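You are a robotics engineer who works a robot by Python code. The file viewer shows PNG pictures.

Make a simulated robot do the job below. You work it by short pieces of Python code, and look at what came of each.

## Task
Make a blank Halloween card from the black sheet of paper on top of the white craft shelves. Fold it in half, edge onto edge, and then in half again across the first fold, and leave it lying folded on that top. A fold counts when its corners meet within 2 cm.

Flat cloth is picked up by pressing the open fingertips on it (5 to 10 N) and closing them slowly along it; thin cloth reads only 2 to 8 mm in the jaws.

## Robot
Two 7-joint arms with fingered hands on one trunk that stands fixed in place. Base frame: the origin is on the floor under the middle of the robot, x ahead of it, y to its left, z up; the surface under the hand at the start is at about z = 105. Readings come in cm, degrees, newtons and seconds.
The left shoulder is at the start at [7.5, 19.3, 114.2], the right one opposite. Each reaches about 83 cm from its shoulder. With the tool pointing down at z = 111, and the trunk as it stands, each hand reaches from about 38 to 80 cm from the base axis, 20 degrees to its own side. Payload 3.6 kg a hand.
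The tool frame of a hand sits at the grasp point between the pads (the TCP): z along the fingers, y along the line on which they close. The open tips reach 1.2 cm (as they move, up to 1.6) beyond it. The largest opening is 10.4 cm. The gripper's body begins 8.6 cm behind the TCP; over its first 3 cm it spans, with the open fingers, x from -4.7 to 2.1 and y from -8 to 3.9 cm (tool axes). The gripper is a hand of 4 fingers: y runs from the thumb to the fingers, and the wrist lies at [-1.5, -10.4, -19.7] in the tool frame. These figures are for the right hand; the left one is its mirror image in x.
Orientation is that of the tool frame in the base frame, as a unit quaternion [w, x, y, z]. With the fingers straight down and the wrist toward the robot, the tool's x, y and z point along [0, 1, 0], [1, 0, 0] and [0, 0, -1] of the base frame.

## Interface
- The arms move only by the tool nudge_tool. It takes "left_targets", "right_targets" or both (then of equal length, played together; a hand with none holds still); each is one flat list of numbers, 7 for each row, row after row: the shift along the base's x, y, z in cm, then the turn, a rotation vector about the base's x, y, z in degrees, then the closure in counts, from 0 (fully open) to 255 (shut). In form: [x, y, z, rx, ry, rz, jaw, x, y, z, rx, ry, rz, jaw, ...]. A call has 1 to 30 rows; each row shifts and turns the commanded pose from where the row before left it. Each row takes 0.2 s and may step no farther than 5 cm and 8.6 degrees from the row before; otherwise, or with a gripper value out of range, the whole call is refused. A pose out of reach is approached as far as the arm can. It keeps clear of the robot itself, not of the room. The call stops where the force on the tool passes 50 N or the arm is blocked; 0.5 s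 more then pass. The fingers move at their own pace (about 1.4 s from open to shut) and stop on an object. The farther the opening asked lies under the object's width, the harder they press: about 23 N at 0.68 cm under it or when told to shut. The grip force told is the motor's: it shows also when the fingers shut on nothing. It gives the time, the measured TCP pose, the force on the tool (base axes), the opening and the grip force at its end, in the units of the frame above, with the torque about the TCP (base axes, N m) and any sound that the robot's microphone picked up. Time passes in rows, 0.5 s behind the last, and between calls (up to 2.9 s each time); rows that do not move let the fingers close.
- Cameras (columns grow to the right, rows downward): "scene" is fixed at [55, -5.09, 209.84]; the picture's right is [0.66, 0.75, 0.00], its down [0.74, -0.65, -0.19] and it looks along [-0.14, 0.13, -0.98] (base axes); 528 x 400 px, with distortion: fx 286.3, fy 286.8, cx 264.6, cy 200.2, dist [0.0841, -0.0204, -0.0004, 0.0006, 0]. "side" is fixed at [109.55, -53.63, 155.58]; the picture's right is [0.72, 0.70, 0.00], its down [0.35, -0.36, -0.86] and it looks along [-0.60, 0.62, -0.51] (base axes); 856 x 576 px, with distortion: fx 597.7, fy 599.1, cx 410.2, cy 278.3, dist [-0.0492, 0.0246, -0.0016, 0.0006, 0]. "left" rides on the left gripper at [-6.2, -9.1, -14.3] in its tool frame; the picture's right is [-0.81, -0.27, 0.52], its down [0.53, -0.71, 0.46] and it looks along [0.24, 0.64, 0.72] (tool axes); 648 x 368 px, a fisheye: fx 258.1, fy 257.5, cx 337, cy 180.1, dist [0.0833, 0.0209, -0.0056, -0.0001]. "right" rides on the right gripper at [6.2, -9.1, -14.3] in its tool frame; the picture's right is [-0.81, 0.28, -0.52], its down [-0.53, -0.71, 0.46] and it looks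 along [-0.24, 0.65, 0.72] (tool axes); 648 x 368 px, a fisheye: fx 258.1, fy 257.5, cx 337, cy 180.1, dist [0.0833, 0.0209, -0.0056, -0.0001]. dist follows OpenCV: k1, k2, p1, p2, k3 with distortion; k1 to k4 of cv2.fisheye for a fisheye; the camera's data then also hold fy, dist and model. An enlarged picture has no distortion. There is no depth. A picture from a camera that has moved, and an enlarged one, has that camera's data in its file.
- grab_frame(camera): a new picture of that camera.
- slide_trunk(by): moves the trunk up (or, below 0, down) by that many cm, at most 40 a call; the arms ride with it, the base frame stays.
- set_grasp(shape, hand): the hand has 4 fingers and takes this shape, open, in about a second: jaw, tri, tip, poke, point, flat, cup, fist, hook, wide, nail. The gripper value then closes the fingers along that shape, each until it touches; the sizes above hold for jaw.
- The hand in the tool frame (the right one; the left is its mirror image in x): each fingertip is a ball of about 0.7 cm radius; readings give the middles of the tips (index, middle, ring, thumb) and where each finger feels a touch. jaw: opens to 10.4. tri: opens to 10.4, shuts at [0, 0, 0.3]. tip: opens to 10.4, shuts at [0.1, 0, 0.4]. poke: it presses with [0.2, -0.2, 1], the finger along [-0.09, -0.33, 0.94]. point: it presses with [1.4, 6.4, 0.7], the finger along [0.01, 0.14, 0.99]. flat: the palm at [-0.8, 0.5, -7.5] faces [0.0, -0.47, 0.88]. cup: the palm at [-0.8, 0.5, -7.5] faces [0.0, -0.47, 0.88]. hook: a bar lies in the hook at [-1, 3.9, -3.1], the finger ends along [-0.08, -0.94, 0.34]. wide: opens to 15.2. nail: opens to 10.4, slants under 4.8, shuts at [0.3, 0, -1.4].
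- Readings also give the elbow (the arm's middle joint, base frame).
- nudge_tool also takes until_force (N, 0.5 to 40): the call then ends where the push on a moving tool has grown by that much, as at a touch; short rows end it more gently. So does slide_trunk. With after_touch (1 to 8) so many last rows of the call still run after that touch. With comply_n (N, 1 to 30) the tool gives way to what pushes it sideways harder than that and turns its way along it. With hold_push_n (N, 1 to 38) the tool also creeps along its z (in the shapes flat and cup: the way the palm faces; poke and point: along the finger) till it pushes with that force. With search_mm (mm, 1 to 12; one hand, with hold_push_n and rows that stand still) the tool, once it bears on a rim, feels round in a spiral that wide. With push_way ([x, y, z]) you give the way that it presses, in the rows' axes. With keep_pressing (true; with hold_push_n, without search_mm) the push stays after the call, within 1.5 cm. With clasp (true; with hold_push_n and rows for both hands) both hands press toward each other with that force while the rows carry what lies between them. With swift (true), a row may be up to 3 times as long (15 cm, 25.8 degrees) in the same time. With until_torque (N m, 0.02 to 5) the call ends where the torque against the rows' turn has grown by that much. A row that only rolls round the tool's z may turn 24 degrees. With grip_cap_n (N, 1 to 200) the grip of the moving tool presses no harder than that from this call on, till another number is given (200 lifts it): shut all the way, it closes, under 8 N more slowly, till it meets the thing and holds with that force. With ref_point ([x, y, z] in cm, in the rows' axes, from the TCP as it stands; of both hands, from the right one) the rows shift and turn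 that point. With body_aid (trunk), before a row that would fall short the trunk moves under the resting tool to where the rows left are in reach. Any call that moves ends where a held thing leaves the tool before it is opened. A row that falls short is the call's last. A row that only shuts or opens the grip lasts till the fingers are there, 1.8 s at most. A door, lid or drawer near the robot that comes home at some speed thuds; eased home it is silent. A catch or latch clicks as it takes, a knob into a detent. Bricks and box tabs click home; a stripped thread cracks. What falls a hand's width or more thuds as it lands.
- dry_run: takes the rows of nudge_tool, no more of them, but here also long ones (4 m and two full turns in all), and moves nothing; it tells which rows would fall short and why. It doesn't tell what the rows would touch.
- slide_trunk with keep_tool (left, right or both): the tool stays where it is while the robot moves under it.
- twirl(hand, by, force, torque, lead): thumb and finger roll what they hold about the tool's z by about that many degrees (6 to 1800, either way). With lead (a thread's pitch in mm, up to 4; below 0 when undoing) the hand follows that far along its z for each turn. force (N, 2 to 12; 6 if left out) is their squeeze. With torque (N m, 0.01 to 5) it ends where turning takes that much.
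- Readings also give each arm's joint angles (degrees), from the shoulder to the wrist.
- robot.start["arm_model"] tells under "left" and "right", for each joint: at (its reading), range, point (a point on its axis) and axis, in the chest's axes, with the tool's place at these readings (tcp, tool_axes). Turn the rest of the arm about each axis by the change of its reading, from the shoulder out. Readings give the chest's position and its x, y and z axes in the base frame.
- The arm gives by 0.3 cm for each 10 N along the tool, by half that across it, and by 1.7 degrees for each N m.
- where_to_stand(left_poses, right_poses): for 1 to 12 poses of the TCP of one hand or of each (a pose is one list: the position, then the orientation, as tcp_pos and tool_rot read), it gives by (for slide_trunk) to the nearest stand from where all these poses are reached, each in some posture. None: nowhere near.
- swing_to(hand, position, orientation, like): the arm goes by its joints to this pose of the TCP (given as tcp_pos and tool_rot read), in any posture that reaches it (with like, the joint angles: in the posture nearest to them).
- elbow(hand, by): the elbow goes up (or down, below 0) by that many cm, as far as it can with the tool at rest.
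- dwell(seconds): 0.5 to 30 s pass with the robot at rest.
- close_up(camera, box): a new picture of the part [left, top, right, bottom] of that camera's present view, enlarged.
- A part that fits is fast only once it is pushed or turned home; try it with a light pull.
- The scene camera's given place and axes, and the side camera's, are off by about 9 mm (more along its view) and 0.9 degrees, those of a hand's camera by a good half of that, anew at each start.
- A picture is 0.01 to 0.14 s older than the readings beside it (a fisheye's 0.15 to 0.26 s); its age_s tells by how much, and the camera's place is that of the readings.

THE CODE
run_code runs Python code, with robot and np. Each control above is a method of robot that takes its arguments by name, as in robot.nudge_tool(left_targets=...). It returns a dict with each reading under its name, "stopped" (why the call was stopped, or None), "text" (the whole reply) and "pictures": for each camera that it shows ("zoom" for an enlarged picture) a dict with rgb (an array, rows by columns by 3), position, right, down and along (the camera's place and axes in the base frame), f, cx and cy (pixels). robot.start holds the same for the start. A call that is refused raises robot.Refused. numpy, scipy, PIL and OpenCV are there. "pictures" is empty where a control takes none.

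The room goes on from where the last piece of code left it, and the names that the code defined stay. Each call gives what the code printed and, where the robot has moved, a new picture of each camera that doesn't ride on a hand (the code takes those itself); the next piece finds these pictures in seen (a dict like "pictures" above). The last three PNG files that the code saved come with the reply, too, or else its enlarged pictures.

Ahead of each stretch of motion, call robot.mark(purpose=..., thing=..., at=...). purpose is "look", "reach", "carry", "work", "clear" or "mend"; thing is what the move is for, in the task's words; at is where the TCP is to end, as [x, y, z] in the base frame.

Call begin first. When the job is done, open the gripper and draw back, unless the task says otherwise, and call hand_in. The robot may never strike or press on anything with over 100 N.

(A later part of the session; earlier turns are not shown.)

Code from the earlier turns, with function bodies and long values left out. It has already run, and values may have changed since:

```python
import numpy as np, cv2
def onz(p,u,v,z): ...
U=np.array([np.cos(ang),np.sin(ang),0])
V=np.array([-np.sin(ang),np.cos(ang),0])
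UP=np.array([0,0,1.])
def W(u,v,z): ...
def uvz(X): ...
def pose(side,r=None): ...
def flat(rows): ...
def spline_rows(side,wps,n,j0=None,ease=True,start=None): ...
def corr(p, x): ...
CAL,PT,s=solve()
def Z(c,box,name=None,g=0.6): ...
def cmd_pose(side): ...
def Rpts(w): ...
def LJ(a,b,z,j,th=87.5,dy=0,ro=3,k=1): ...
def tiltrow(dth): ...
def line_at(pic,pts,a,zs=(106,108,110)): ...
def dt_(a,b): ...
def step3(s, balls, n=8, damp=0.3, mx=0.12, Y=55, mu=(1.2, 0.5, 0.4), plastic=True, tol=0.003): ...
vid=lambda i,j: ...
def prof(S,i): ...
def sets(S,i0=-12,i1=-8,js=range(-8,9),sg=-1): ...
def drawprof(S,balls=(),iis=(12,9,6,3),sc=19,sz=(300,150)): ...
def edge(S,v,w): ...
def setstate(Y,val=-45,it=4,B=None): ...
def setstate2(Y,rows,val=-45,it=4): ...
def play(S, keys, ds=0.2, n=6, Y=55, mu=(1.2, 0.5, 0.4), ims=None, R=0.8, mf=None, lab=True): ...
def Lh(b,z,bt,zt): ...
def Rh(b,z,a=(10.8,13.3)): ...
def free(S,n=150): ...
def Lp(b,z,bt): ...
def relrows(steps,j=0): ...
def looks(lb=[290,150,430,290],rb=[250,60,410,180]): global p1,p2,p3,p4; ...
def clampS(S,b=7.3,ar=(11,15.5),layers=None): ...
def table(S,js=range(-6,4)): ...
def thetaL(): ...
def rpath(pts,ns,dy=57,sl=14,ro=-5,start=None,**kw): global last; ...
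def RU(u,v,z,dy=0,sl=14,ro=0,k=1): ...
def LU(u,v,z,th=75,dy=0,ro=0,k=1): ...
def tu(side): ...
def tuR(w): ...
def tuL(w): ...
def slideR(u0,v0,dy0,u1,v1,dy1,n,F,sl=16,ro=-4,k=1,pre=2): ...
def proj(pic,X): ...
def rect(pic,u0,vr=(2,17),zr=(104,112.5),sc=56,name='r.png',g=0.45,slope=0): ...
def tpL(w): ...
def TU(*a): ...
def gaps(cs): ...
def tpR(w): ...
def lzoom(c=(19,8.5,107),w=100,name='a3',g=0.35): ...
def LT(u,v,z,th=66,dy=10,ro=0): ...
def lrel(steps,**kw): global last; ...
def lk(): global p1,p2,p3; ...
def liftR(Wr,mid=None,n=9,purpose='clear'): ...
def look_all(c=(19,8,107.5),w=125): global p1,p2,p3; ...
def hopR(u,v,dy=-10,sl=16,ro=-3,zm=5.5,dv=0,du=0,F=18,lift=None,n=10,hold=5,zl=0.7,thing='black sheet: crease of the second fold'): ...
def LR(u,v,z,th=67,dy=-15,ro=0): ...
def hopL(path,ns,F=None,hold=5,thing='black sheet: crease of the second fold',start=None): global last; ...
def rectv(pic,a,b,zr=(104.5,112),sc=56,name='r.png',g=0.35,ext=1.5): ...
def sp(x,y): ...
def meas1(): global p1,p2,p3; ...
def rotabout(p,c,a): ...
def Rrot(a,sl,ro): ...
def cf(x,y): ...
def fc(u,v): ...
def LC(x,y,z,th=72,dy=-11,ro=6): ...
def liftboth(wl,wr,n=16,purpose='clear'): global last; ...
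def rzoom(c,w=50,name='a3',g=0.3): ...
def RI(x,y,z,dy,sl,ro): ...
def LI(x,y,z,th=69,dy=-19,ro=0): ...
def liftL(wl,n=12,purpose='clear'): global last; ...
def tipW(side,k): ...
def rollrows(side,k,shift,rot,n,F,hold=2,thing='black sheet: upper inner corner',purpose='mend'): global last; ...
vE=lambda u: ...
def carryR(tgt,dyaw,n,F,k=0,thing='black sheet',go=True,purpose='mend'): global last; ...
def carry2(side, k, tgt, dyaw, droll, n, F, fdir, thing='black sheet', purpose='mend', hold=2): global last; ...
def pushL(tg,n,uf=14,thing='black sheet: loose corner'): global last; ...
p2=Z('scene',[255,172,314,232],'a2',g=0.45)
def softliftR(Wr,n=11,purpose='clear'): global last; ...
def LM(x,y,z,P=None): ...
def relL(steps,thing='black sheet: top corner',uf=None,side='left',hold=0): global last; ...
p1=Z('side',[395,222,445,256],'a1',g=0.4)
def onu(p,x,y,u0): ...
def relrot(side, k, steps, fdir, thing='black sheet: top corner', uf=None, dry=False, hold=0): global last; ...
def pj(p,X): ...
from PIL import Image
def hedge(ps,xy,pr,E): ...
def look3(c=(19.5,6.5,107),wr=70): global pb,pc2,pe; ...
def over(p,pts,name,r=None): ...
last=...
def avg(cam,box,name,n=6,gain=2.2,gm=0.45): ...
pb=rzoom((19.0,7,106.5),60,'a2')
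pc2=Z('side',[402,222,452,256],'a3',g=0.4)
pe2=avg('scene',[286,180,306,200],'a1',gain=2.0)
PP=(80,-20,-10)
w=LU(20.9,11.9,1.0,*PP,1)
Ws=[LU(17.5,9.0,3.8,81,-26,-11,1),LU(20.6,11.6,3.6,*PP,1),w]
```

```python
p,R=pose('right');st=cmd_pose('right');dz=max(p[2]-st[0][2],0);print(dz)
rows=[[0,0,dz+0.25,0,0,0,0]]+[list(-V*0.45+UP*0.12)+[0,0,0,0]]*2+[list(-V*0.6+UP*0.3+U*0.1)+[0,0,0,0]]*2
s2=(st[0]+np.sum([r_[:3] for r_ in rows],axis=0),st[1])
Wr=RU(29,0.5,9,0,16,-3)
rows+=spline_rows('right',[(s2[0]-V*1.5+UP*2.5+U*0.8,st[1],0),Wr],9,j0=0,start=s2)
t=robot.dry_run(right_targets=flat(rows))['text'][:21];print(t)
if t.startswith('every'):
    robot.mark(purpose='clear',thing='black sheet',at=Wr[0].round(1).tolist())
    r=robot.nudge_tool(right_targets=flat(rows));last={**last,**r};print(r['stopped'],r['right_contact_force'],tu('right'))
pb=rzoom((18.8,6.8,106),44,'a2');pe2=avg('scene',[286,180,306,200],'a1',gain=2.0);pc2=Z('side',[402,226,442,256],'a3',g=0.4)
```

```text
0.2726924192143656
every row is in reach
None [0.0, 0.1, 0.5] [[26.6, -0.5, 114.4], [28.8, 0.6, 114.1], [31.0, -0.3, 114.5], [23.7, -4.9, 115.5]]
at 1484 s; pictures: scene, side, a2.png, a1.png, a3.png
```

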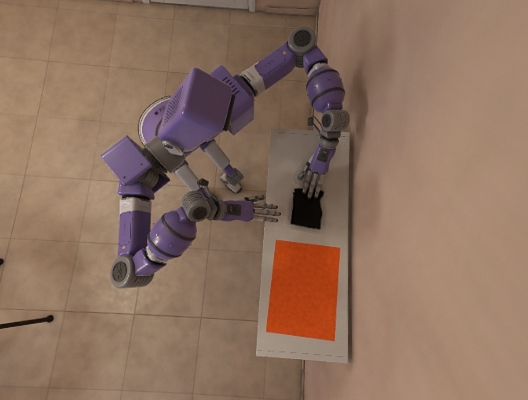

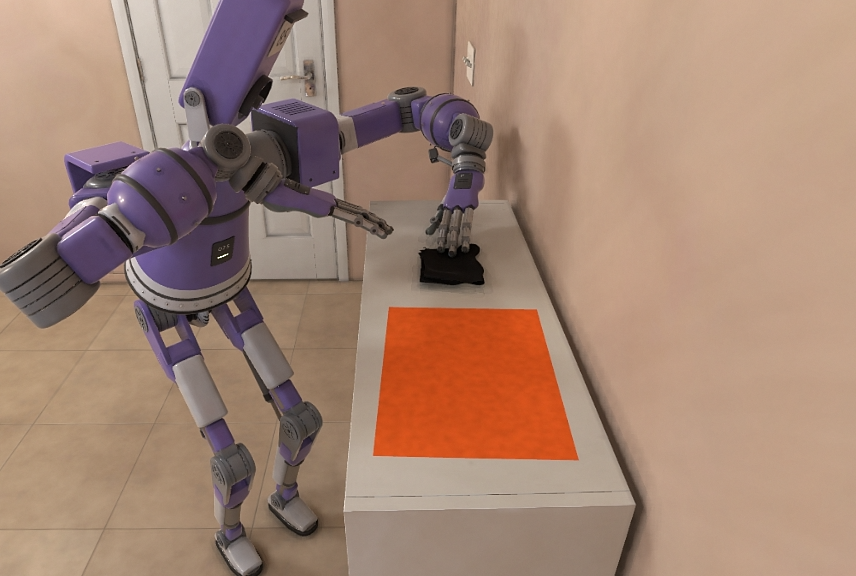

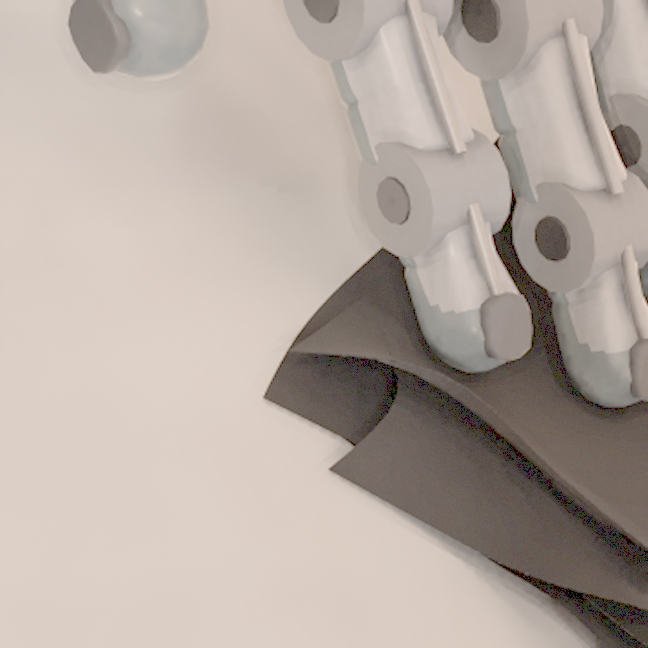

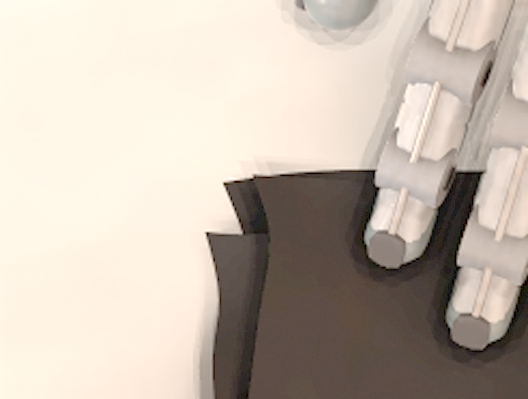

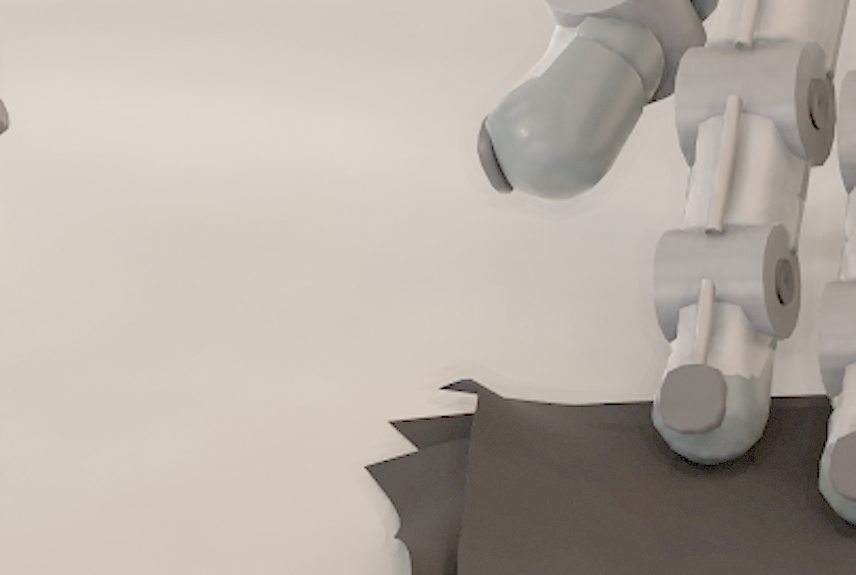

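```python
cs={'D':TU((pb,288,350),(pe2,252,178),(pc2,439,388)),'B':TU((pb,264,397),(pe2,223,183),(pc2,388,422)),'A':TU((pb,329,469),(pe2,205,233),(pc2,365,467))}
print(cs,gaps(cs))
meas1()
```

```text
{'D': (array([ 18.33,   6.77, 105.44]), array([0.06, 0.04, 0.05])), 'B': (array([ 18.42,   6.15, 105.06]), array([0.09, 0.08, 0.04])), 'A': (array([ 19.57,   5.76, 105.05]), array([0.08, 0.06, 0.03]))} {'DB': 0.73, 'DA': 1.65, 'BA': 1.21}
at 1484 s; pictures: a1.png, a2.png
```

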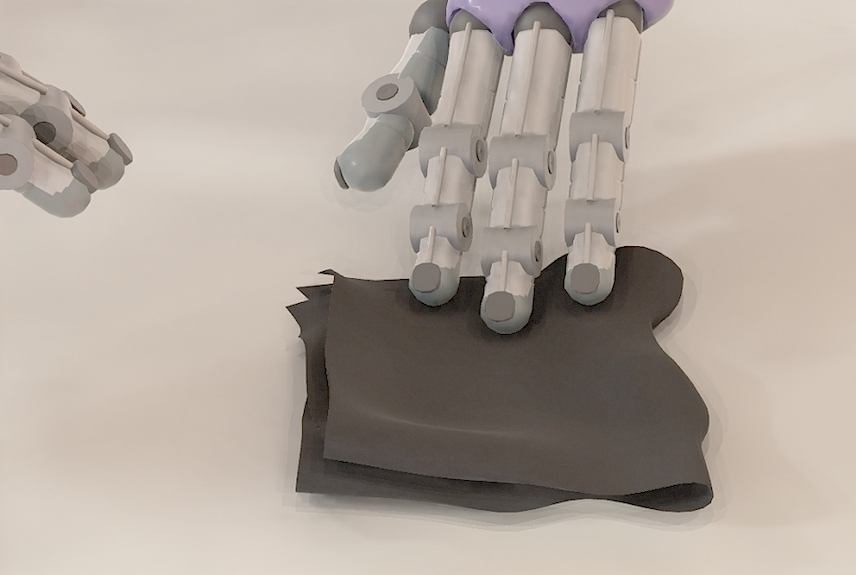

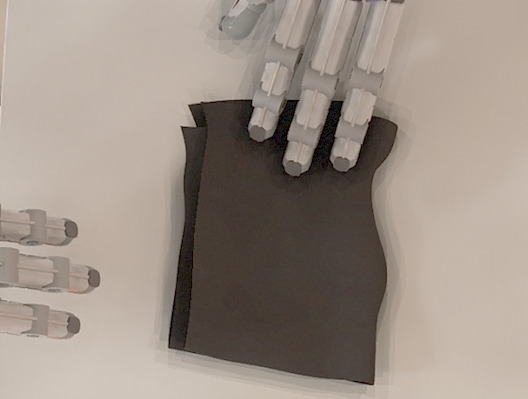

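```python
def softliftL(Wl,n=11,purpose='clear'):
    global last
    p,R=pose('left');st=cmd_pose('left');dz=p[2]-st[0][2]
    rows=[[0,0,max(dz,0)/2+0.08,0,0,0,0]]*2+[[0,0,0.2,0,0,0,0]]*2+[[0,0,0.3,0,0,0,0],[0,0,0.45,0,0,0,0],[0,0,0.6,0,0,0,0]]
    s2=(st[0]+UP*sum(r[2] for r in rows),st[1])
    rows+=spline_rows('left',[(s2[0]+UP*2.6,st[1],0),Wl],n,j0=0,start=s2)
    t=robot.dry_run(left_targets=flat(rows))['text'][:60].split('\n')[0];print(t)
    if not t.startswith('every'): return
    robot.mark(purpose=purpose,thing='black sheet',at=Wl[0].round(1).tolist())
    r=robot.nudge_tool(left_targets=flat(rows+[[0]*7]));last={**last,**r};print(r['stopped'],tu('left'))
softliftL(LU(13.5,17.5,6.5,80,10))
pa=lzoom((18.8,6.6,106),50,'a1');pb=rzoom((18.8,6.6,106),44,'a2');pc2=Z('side',[402,226,442,256],'a3',g=0.4)
```

```text
every row is in reach
None [[12.9, 15.0, 112.0], [13.6, 17.4, 111.5], [12.2, 19.5, 111.8], [9.2, 11.5, 113.4]]
at 1488 s; pictures: scene, side, a1.png, a2.png, a3.png
```

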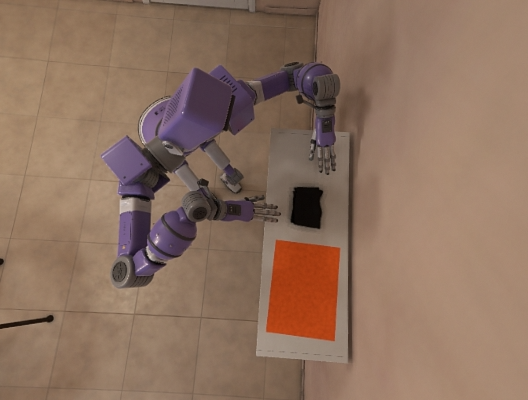

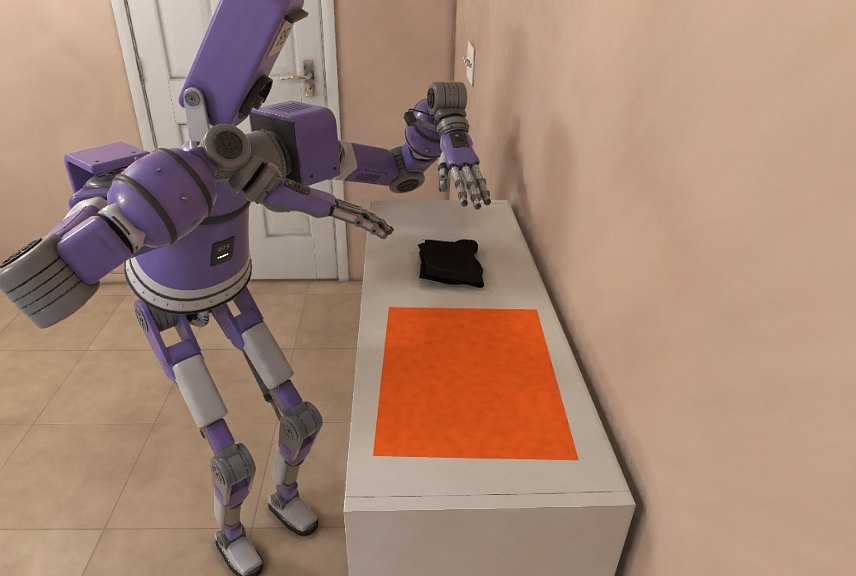

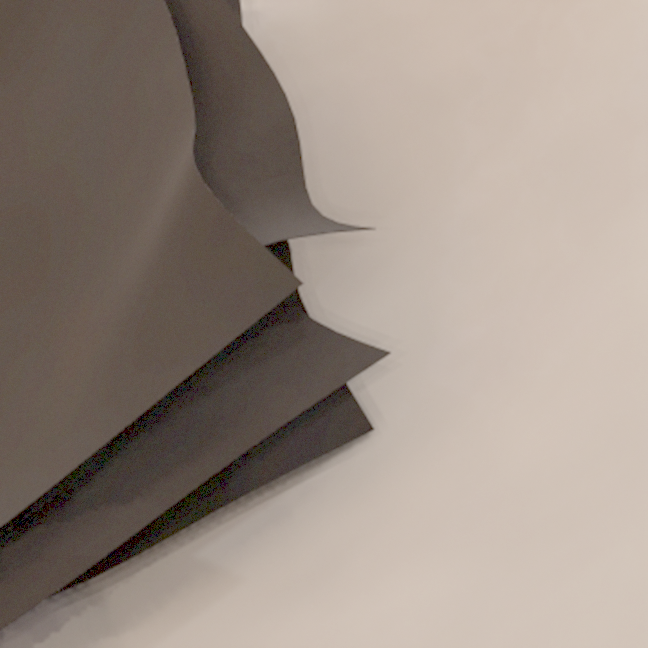

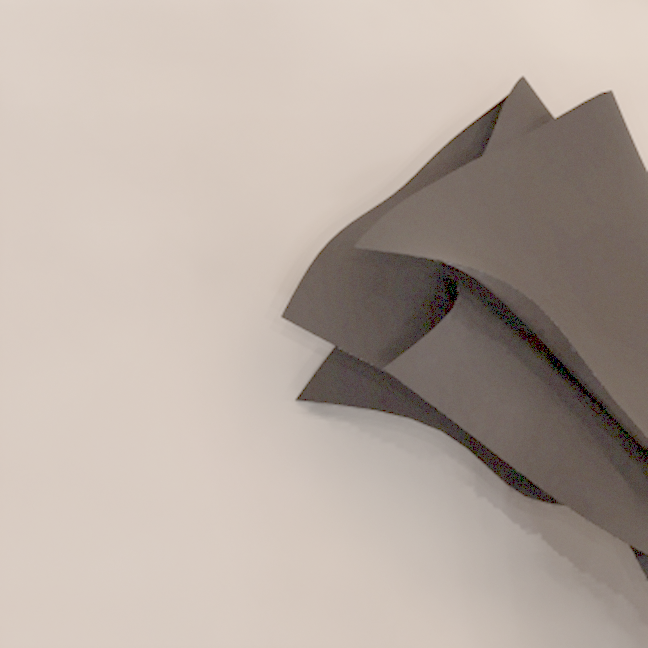

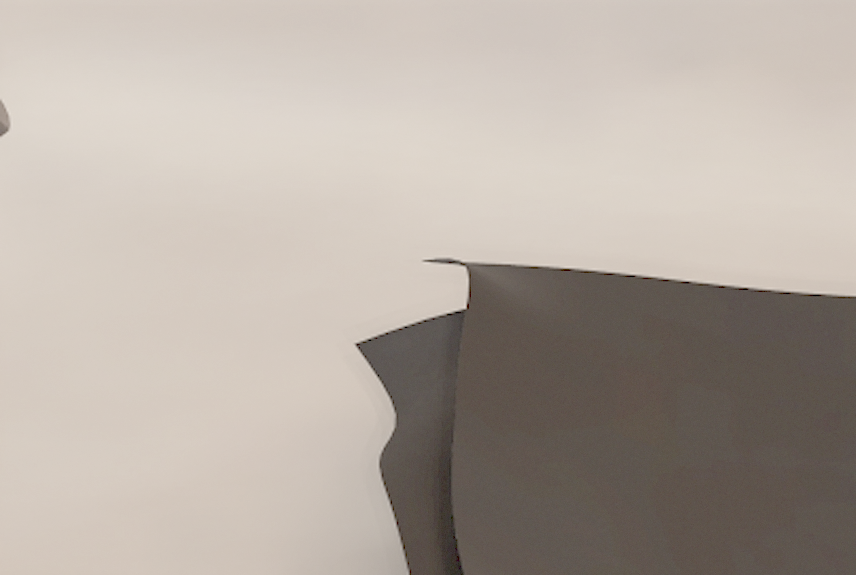

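```python
cs={'D':TU((pa,303,284),(pb,355,247),(pc2,421,261)),'A':TU((pa,377,229),(pb,383,369),(pc2,355,344)),'B':TU((pa,391,352),(pb,282,317)),'C':TU((pa,374,429),(pb,296,399))}
print(cs,gaps(cs))
cs2={'D':TU((pa,303,284),(pb,355,247)),'A':TU((pa,377,229),(pb,383,369)),'B':TU((pa,391,352),(pb,282,317)),'C':TU((pa,374,429),(pb,296,399))}
print(cs2,gaps(cs2))
meas1()
p3=rzoom((25,8,106),130,'a3')
```

```text
{'D': (array([ 18.3 ,   6.53, 107.11]), array([0.18, 0.15, 0.1 ])), 'A': (array([ 19.42,   5.62, 106.58]), array([0.17, 0.14, 0.1 ])), 'B': (array([ 18.13,   6.09, 105.92]), array([0.16, 0.16])), 'C': (array([ 18.71,   6.58, 104.83]), array([0.17, 0.17]))} {'DA': 1.54, 'DB': 1.28, 'DC': 2.32, 'AB': 1.52, 'AC': 2.12, 'BC': 1.33}
{'D': (array([ 18.36,   6.56, 107.03]), array([0.15, 0.15])), 'A': (array([ 19.48,   5.62, 106.5 ]), array([0.14, 0.14])), 'B': (array([ 18.13,   6.09, 105.92]), array([0.16, 0.16])), 'C': (array([ 18.71,   6.58, 104.83]), array([0.17, 0.17]))} {'DA': 1.56, 'DB': 1.23, 'DC': 2.23, 'AB': 1.54, 'AC': 2.07, 'BC': 1.33}
at 1488 s; pictures: a1.png, a2.png, a3.png
```

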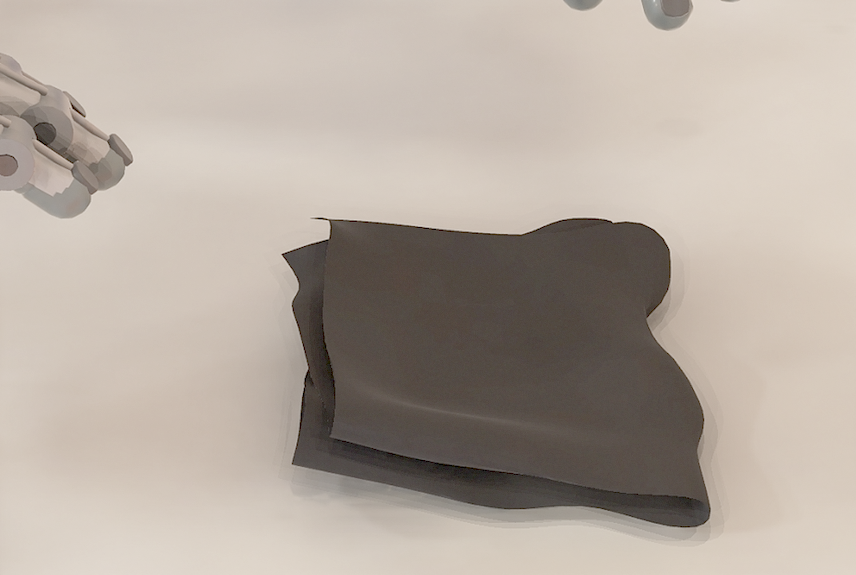

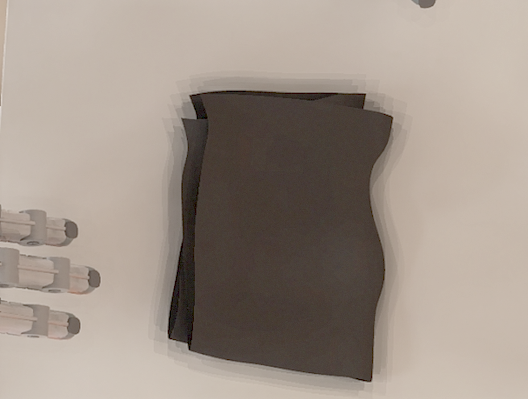

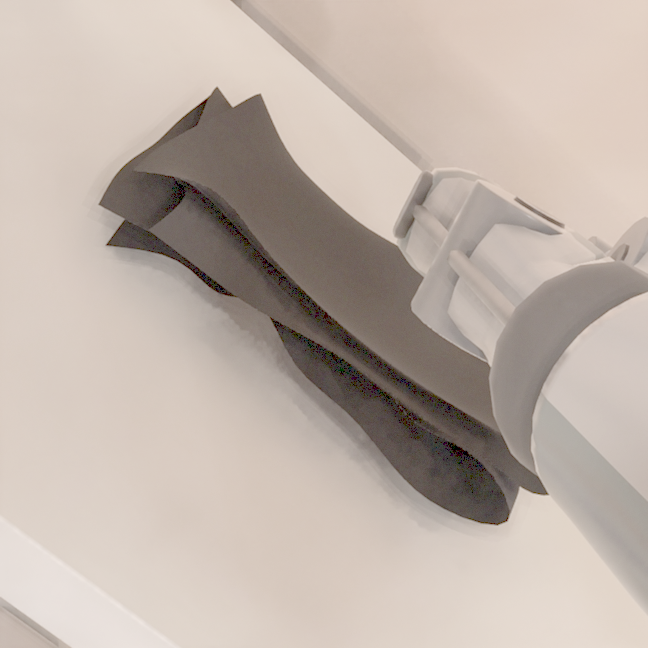

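```python
def zb(cam,c,w):
    f=robot.grab_frame(camera=cam)['pictures'][cam];f=corr(f,CAL[cam])
    d=W(*c)-np.array(f['position']);x,y,z=d@np.array(f['right']),d@np.array(f['down']),d@np.array(f['along'])
    rr=np.hypot(x,y);th=np.arctan2(rr,z);td=th*(1+0.0833*th**2+0.0209*th**4);u,v=337+258.1*td*x/rr,180.1+257.5*td*y/rr
    return [int(u-w/2),int(max(v-w/2,0)),int(u+w/2),int(v+w/2)]
pL=avg('left',zb('left',(18.5,11.5,106.3),130),'a1',gain=2.0,gm=0.42)
pS=avg('scene',[290,182,328,212],'a2',gain=2.0)
pR=avg('right',zb('right',(19,11,106.5),50),'a3',gain=2.0,gm=0.42)
print(uvz(pL['position']),uvz(pR['position']))
print('M1',TU((p1,292,463),(p2,168,338)),'M2',TU((p1,331,437),(p2,188,349)))
```

```text
[ -6.45   6.91 120.43] [ 21.76 -21.18 121.65]
M1 (array([ 30.9 ,   5.1 , 106.59]), array([0.05, 0.05])) M2 (array([ 31.55,   6.02, 107.69]), array([0.04, 0.04]))
at 1488 s; pictures: a1.png, a2.png, a3.png
```

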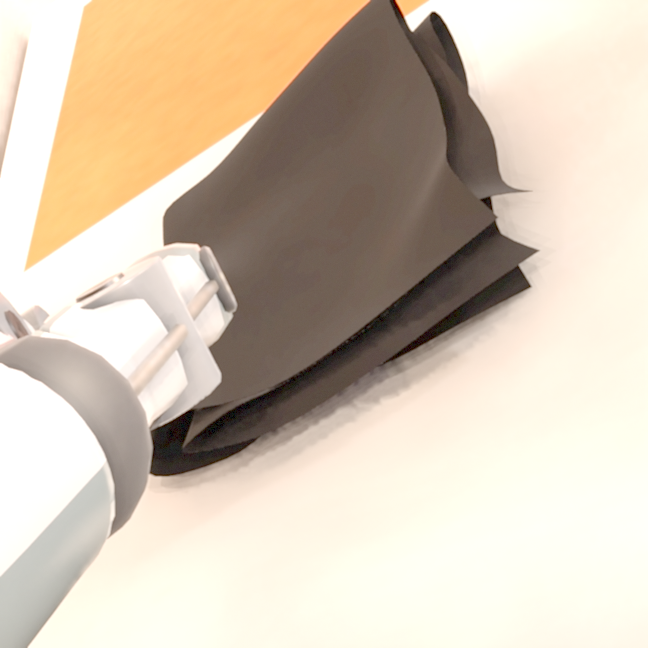

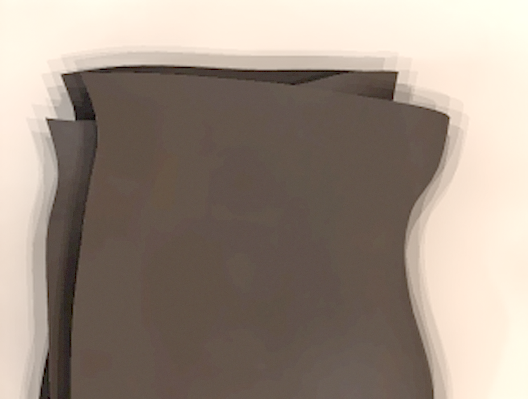

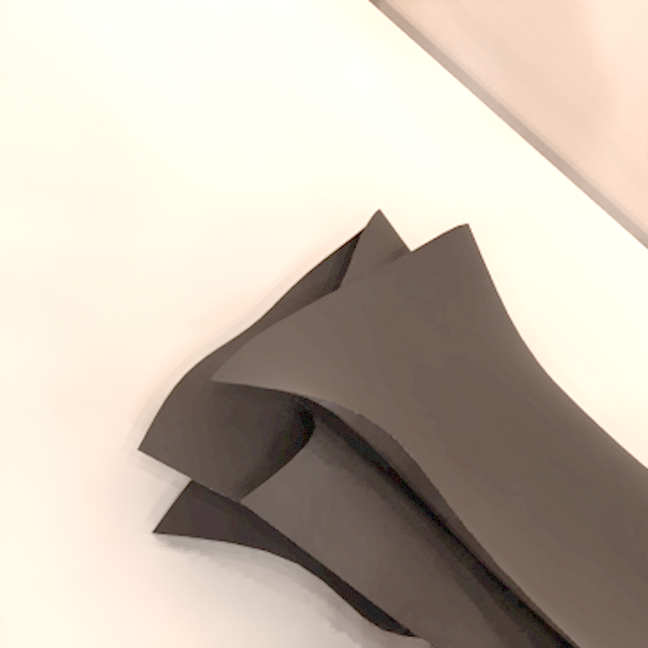

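```python
eD=np.array([(497,216),(450,254),(400,298),(350,340),(300,372),(250,398),(195,408)],float)
eB=np.array([(540,251),(490,288),(440,325),(385,362),(320,405),(255,438),(185,450)],float)
print('D left');
for xy in [(84,72),(110,73),(150,72),(200,75),(250,80),(300,86),(350,93),(400,101)]: print(xy,hedge(pS,xy,pL,eD))
print('B left')
for xy in [(61,74),(110,68),(150,66),(200,66),(250,68),(300,70),(350,71),(397,71)]: print(xy,hedge(pS,xy,pL,eB))
print('D front')
eDf=np.array([(497,216),(470,187),(447,158),(443,120),(432,80),(412,40),(397,5)],float)
for xy in [(84,72),(94,95),(98,120),(97,150),(92,180),(84,230),(75,300)]: print(xy,hedge(pS,xy,pL,eDf))
print('A left')
eA=np.array([(243,497),(275,474),(303,450),(315,425),(308,402)],float)
for xy in [(46,119),(60,120),(78,120),(95,120)]: print(xy,hedge(pS,xy,pR,eA))
print('A front')
eAf=np.array([(243,497),(290,540),(350,590),(410,636)],float)
for xy in [(46,119),(53,140),(57,165),(54,195)]: print(xy,hedge(pS,xy,pR,eAf))
print('peaks',TU((pS,397,71),(pR,380,210)),TU((pS,449,115),(pR,468,224)))
```

```text
D left
(84, 72) (array([ 18.19,   6.71, 107.  ]), np.float64(0.4))
(110, 73) (array([ 18.17,   7.43, 106.88]), np.float64(0.2))
(150, 72) (array([ 18.07,   8.54, 106.7 ]), np.float64(0.4))
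(200, 75) (array([ 18.06,   9.94, 106.44]), np.float64(0.4))
(250, 80) (array([ 18.12,  11.33, 106.26]), np.float64(0.3))
(300, 86) (array([ 18.25,  12.71, 106.22]), np.float64(0.0))
(350, 93) (array([ 18.45,  14.05, 106.4 ]), np.float64(0.4))
(400, 101) (array([ 18.7 ,  15.37, 106.64]), np.float64(21.9))
B left
(61, 74) (array([ 17.98,   6.19, 105.8 ]), np.float64(0.5))
(110, 68) (array([ 17.77,   7.54, 105.76]), np.float64(0.5))
(150, 66) (array([ 17.66,   8.66, 105.68]), np.float64(0.0))
(200, 66) (array([ 17.61,  10.05, 105.6 ]), np.float64(0.0))
(250, 68) (array([ 17.61,  11.44, 105.52]), np.float64(0.1))
(300, 70) (array([ 17.63,  12.82, 105.52]), np.float64(0.2))
(350, 71) (array([ 17.68,  14.17, 105.74]), np.float64(0.1))
(397, 71) (array([ 17.76,  15.37, 106.22]), np.float64(0.2))
D front
(84, 72) (array([ 18.31,   6.65, 107.54]), np.float64(0.2))
(94, 95) (array([ 19.1 ,   6.86, 108.22]), np.float64(0.0))
(98, 120) (array([ 19.77,   6.98, 108.12]), np.float64(5.0))
(97, 150) (array([ 20.51,   7.  , 107.74]), np.float64(5.4))
(92, 180) (array([ 21.26,   6.91, 107.36]), np.float64(1.0))
(84, 230) (array([ 22.61,   6.72, 107.16]), np.float64(0.0))
(75, 300) (array([ 24.76,   6.36, 108.52]), np.float64(0.0))
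A left
(46, 119) (array([ 19.77,   5.59, 108.08]), np.float64(0.0))
(60, 120) (array([ 19.74,   5.98, 107.88]), np.float64(0.0))
(78, 120) (array([ 19.67,   6.49, 107.64]), np.float64(0.1))
(95, 120) (array([ 19.61,   6.97, 107.42]), np.float64(0.2))
A front
(46, 119) (array([ 19.47,   5.71, 106.72]), np.float64(7.6))
(53, 140) (array([ 20.  ,   5.92, 106.52]), np.float64(0.5))
(57, 165) (array([ 20.68,   6.04, 106.42]), np.float64(0.1))
(54, 195) (array([ 21.52,   5.97, 106.46]), np.float64(0.1))
peaks (array([ 17.99,  15.3 , 106.61]), array([0.13, 0.13])) (array([ 19.12,  16.68, 106.77]), array([0.04, 0.04]))
at 1488 s; pictures: none, as the robot has not moved
```

```python
CO=np.array([18.3,6.65]);CY=-4
PE=(82,-29,-22)
def LX(u,v,z,P): return LU(u-0.15,v+0.15,z-105,*P,1)
print(tuL(LX(18.35,7.2,106.15,PE)))
Ws=[LX(15.0,10.0,110.0,(81,-20,-12)),LX(17.0,7.5,107.5,PE),LX(17.45,7.35,106.75,PE)]
ok=hopL(Ws,[6,5,2],thing='black sheet: top corners')
print([uvz(tipW('left',k)).round(2).tolist() for k in range(3)])
pb=rzoom((18.5,7,106.5),36,'a2');pe2=avg('scene',[286,180,306,200],'a1',n=3,gain=1.6)
```

```text
[[16.1, 5.8, 106.0], [18.2, 7.4, 106.2], [18.4, 9.4, 107.3], [11.1, 4.8, 107.4]]
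None [0.3, 0.1, 0.3] [[15.2, 6.0, 106.6], [17.3, 7.5, 106.7], [17.5, 9.7, 108.0], [10.2, 5.0, 107.9]]
[[15.21, 6.03, 106.65], [17.28, 7.54, 106.69], [17.48, 9.72, 108.04]]
at 1491 s; pictures: scene, side, a2.png, a1.png
```

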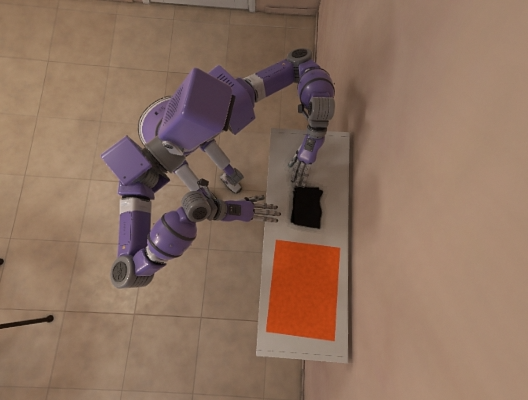

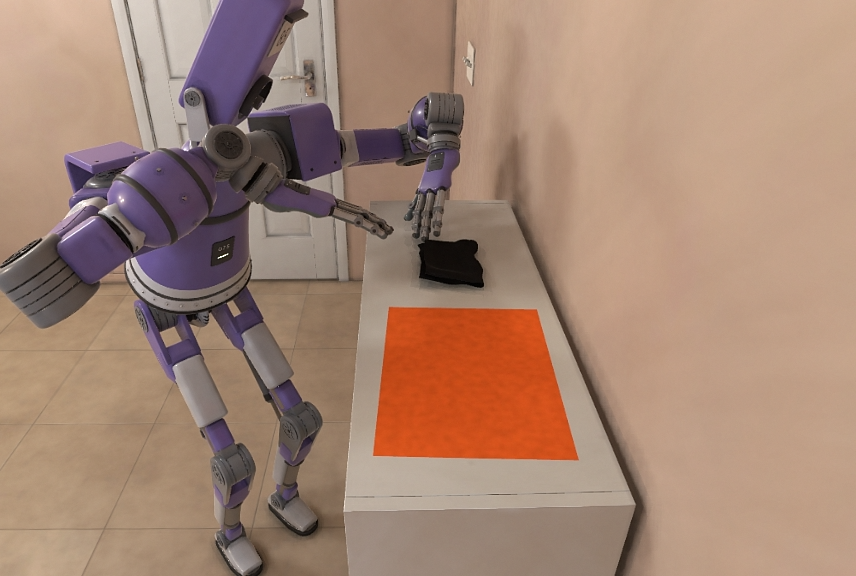

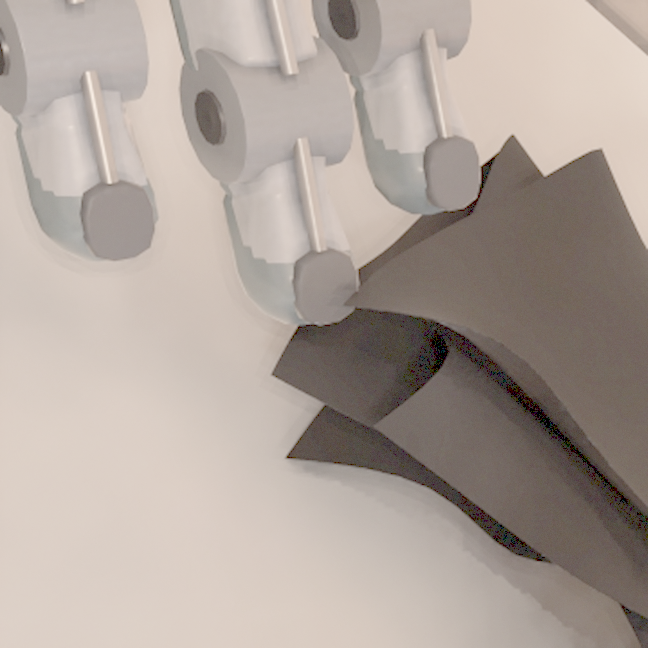

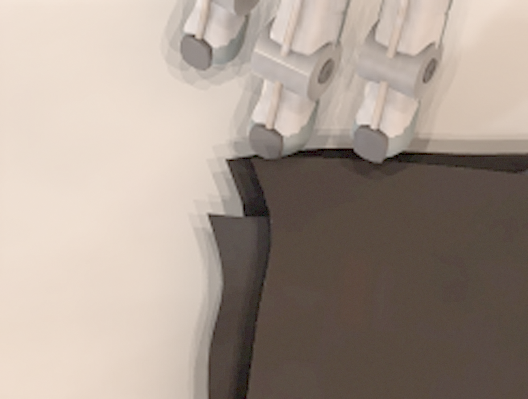

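```python
r=relL([(0.03,0,-0.4,1),(0.12,0,-0.3,1),(0.4,0.1,-0.03,1),(0.45,0.15,0,1)],uf=4,hold=1,thing='black sheet: top corners')
pb=rzoom((18.5,7,106.5),36,'a2');pe2=avg('scene',[286,180,306,200],'a1',n=3,gain=1.6)
```

```text
None FL [0.4, -0.4, 0.8] FR [-0.7, -0.9, 0.2] [[16.09579263491574, 6.05072442132437, 106.04443550723914], [18.17313734577458, 7.555880917954469, 106.08496787602043], [18.38068321616275, 9.734223695080404, 107.43472617180085]]
at 1492 s; pictures: scene, side, a2.png, a1.png
```

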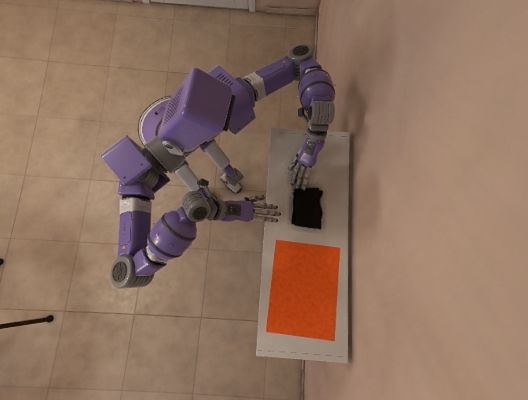

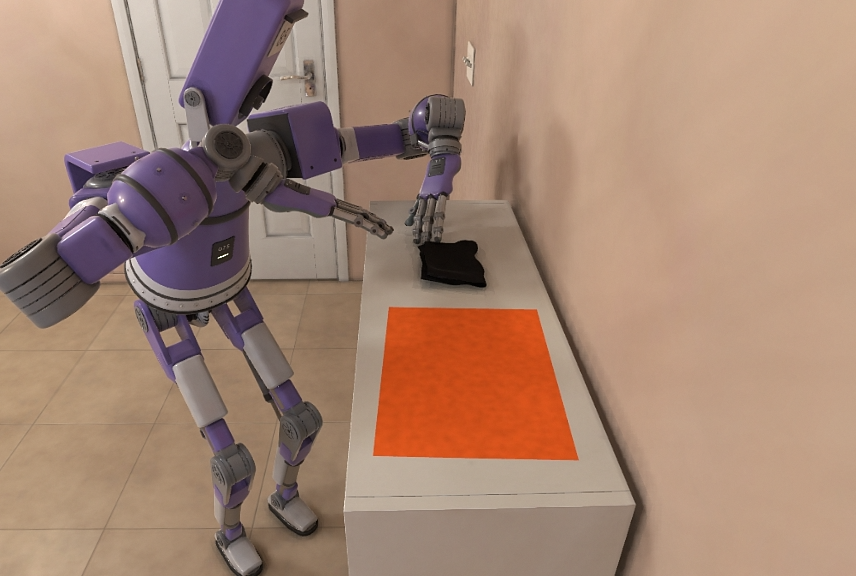

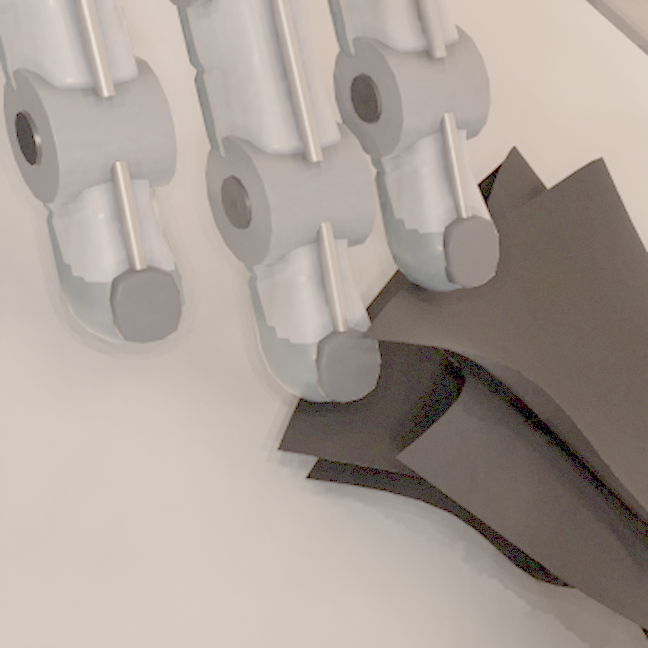

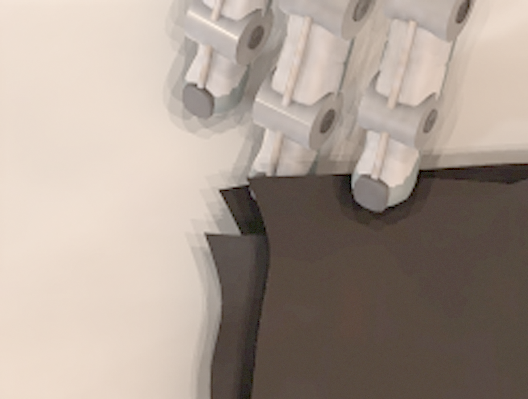

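```python
r=relL([(0.35,0.15,0.3,2)],uf=4,thing='black sheet: top corners')
ok=hopR(29.9,13.9,dy=-8,sl=19,ro=2,zm=5.0,dv=-1.0,F=6,n=10,hold=7,zl=1.2,thing='black sheet')
pb=rzoom((19.3,7.5,107),70,'a2');pe2=avg('scene',[286,180,306,200],'a1',n=3,gain=1.6);pc2=Z('side',[412,226,452,256],'a3',g=0.4)
```

```text
None FL [-0.5, 0.0, 0.5] FR [-0.6, 0.2, 0.7] [[16.660137724394463, 6.388442044705589, 106.27968658177278], [18.722631995384102, 7.913774548928494, 106.32416279671956], [18.904696733519373, 10.096382901856211, 107.67070399878429]]
None [1.0, -0.4, -0.5]
t 1497.9 stopped None
right tcp uvz [ 27.21   4.   101.9 ] F [1.0, 1.4, 3.3] T [0.19, -0.31, 0.05] gap 0.01 grip 0.1 q [115.1, 21.5, -76.9, 113.5, 54.4, -72.7, 55.5] elbow [ 44.74 -31.89 113.54]
   tips [[27.6, 13.16, 106.05], [29.82, 13.97, 105.87], [31.97, 12.67, 105.8], [24.17, 9.36, 107.58]]
  | left_mean force: [0.06, -0.04, 0.02]
  | right_mean force: [0.17, 0.03, 1.75]
  | right_still pressing with: 6
  | right joints allow a turn about the tool's z of: [140.0, -190.0]
  | chest position: [5.79, 0.04, 115.94]
cop [ 30.    16.23 105.05]
at 1498 s; pictures: scene, side, a2.png, a1.png, a3.png
```

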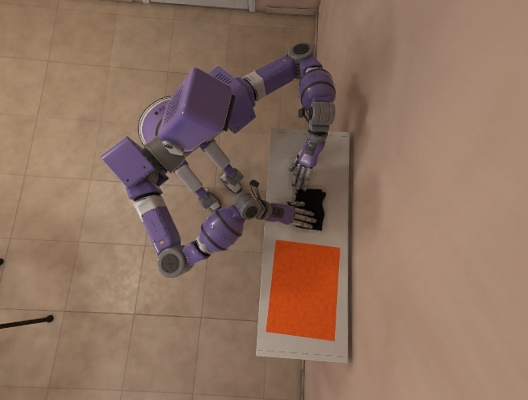

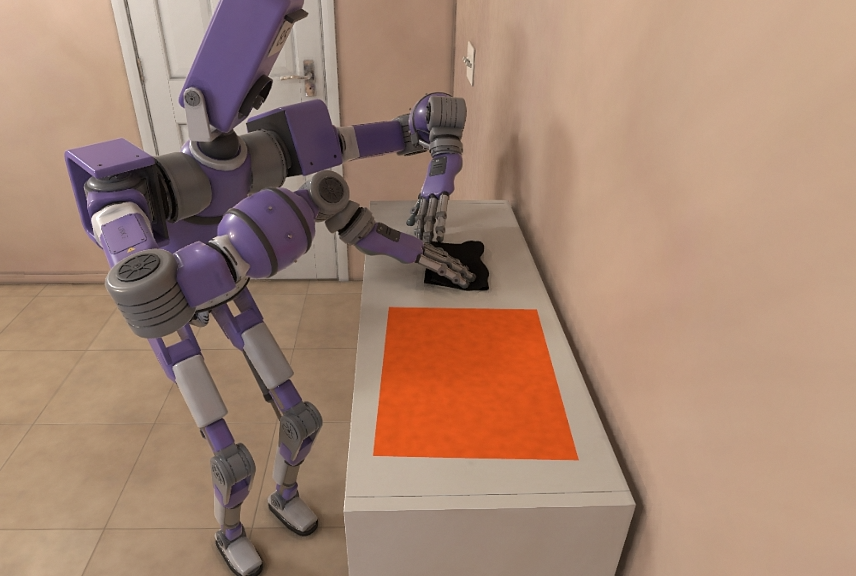

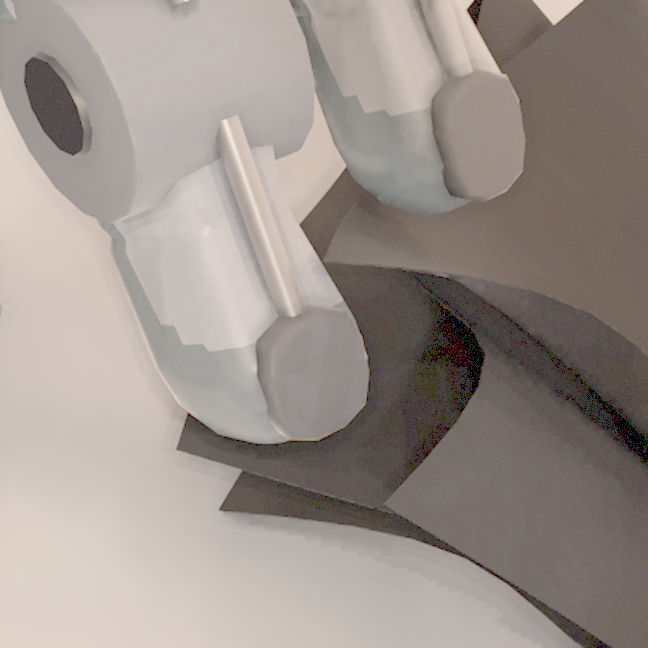

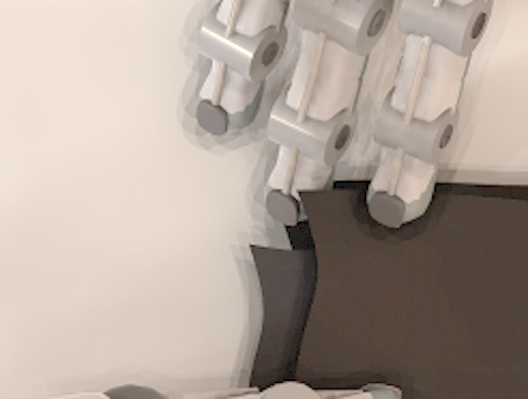

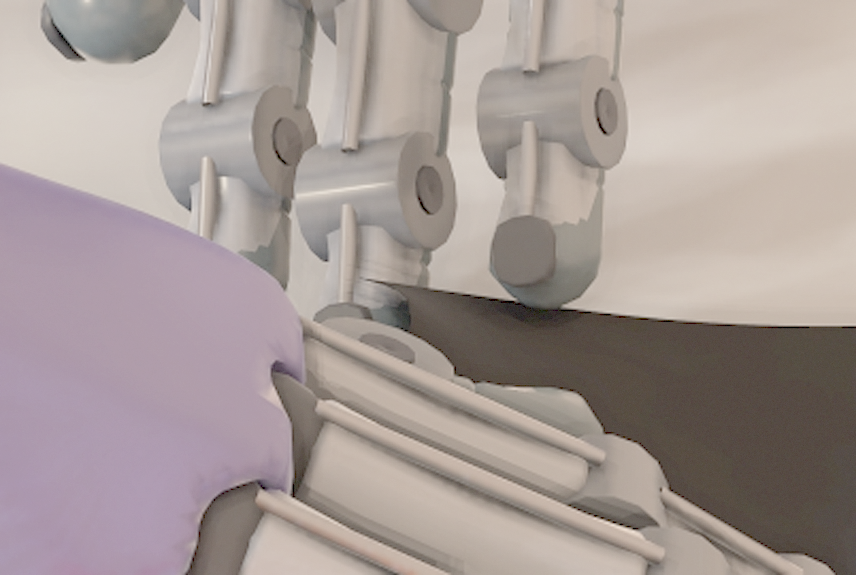

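```python
print('D',TU((pb,322,262),(pc2,357,278),(pe2,298,192)))
print('A',TU((pb,385,506),(pe2,250,244)))
print('B',uvz(onz(pb,177,449,105.5)),'C',uvz(onz(pb,220,510,105.0)))
eA=np.array([(385,506),(420,465),(460,415),(480,385),(484,355),(470,325),(440,298),(415,275)],float)
for xy in eA: 
    # A's left edge taken in the vertical plane through its corner
    print(xy,onu(pb,*xy,20.15))
print([uvz(tipW('left',k)).round(2).tolist() for k in range(3)],tu('right'))
print('mid nail',TU((pb,315,375),(pe2,284,208)))
```

```text
D (array([ 18.98,   7.58, 107.38]), array([0.11, 0.1 , 0.08]))
A (array([ 20.01,   6.67, 106.56]), array([0.05, 0.05]))
B [ 18.49   7.67 105.5 ] C [ 18.9    7.98 105.  ]
[385. 506.] [  20.15 -162.55  211.06]
[420. 465.] [20.15 23.7  97.04]
[460. 415.] [ 20.15   7.52 107.01]
[480. 385.] [ 20.15   5.51 108.36]
[484. 355.] [ 20.15  11.3  105.59]
[470. 325.] [ 20.15 -66.57 144.64]
[440. 298.] [ 20.15 -14.03 118.38]
[415. 275.] [ 20.15 -10.71 116.72]
[[16.65, 6.4, 106.28], [18.71, 7.93, 106.32], [18.89, 10.11, 107.67]] [[27.6, 13.2, 106.0], [29.8, 14.0, 105.9], [32.0, 12.7, 105.8], [24.2, 9.4, 107.6]]
mid nail (array([ 19.22,   7.39, 106.76]), array([0.05, 0.05]))
at 1498 s; pictures: none, as the robot has not moved
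```

```python
CO=np.array([18.85,7.6]);CY=-6
r=relrot('left',1,[(0.1,0.55,-0.05,2,2),(0.15,0.55,-0.05,2,2),(0.55,0.35,0,0,2),(0.6,0.3,0,0,2)],-29,thing='black sheet: top corners',uf=4,hold=1)
pb=rzoom((20,8.5,107),70,'a2');pe2=avg('scene',[286,180,306,200],'a1',n=3,gain=1.6);pc2=Z('side',[412,226,452,256],'a3',g=0.4)
```

```text
end tips [[18.0, 8.2, 106.0], [20.1, 9.7, 106.3], [20.2, 11.7, 107.6], [12.9, 7.0, 107.1]]
None FL [-0.2, 0.5, 0.5] FR [0.9, 1.4, 6.8] [[18.0, 8.07, 105.99], [20.06, 9.58, 106.19], [20.21, 11.68, 107.66]]
at 1500 s; pictures: scene, side, a2.png, a1.png, a3.png
```

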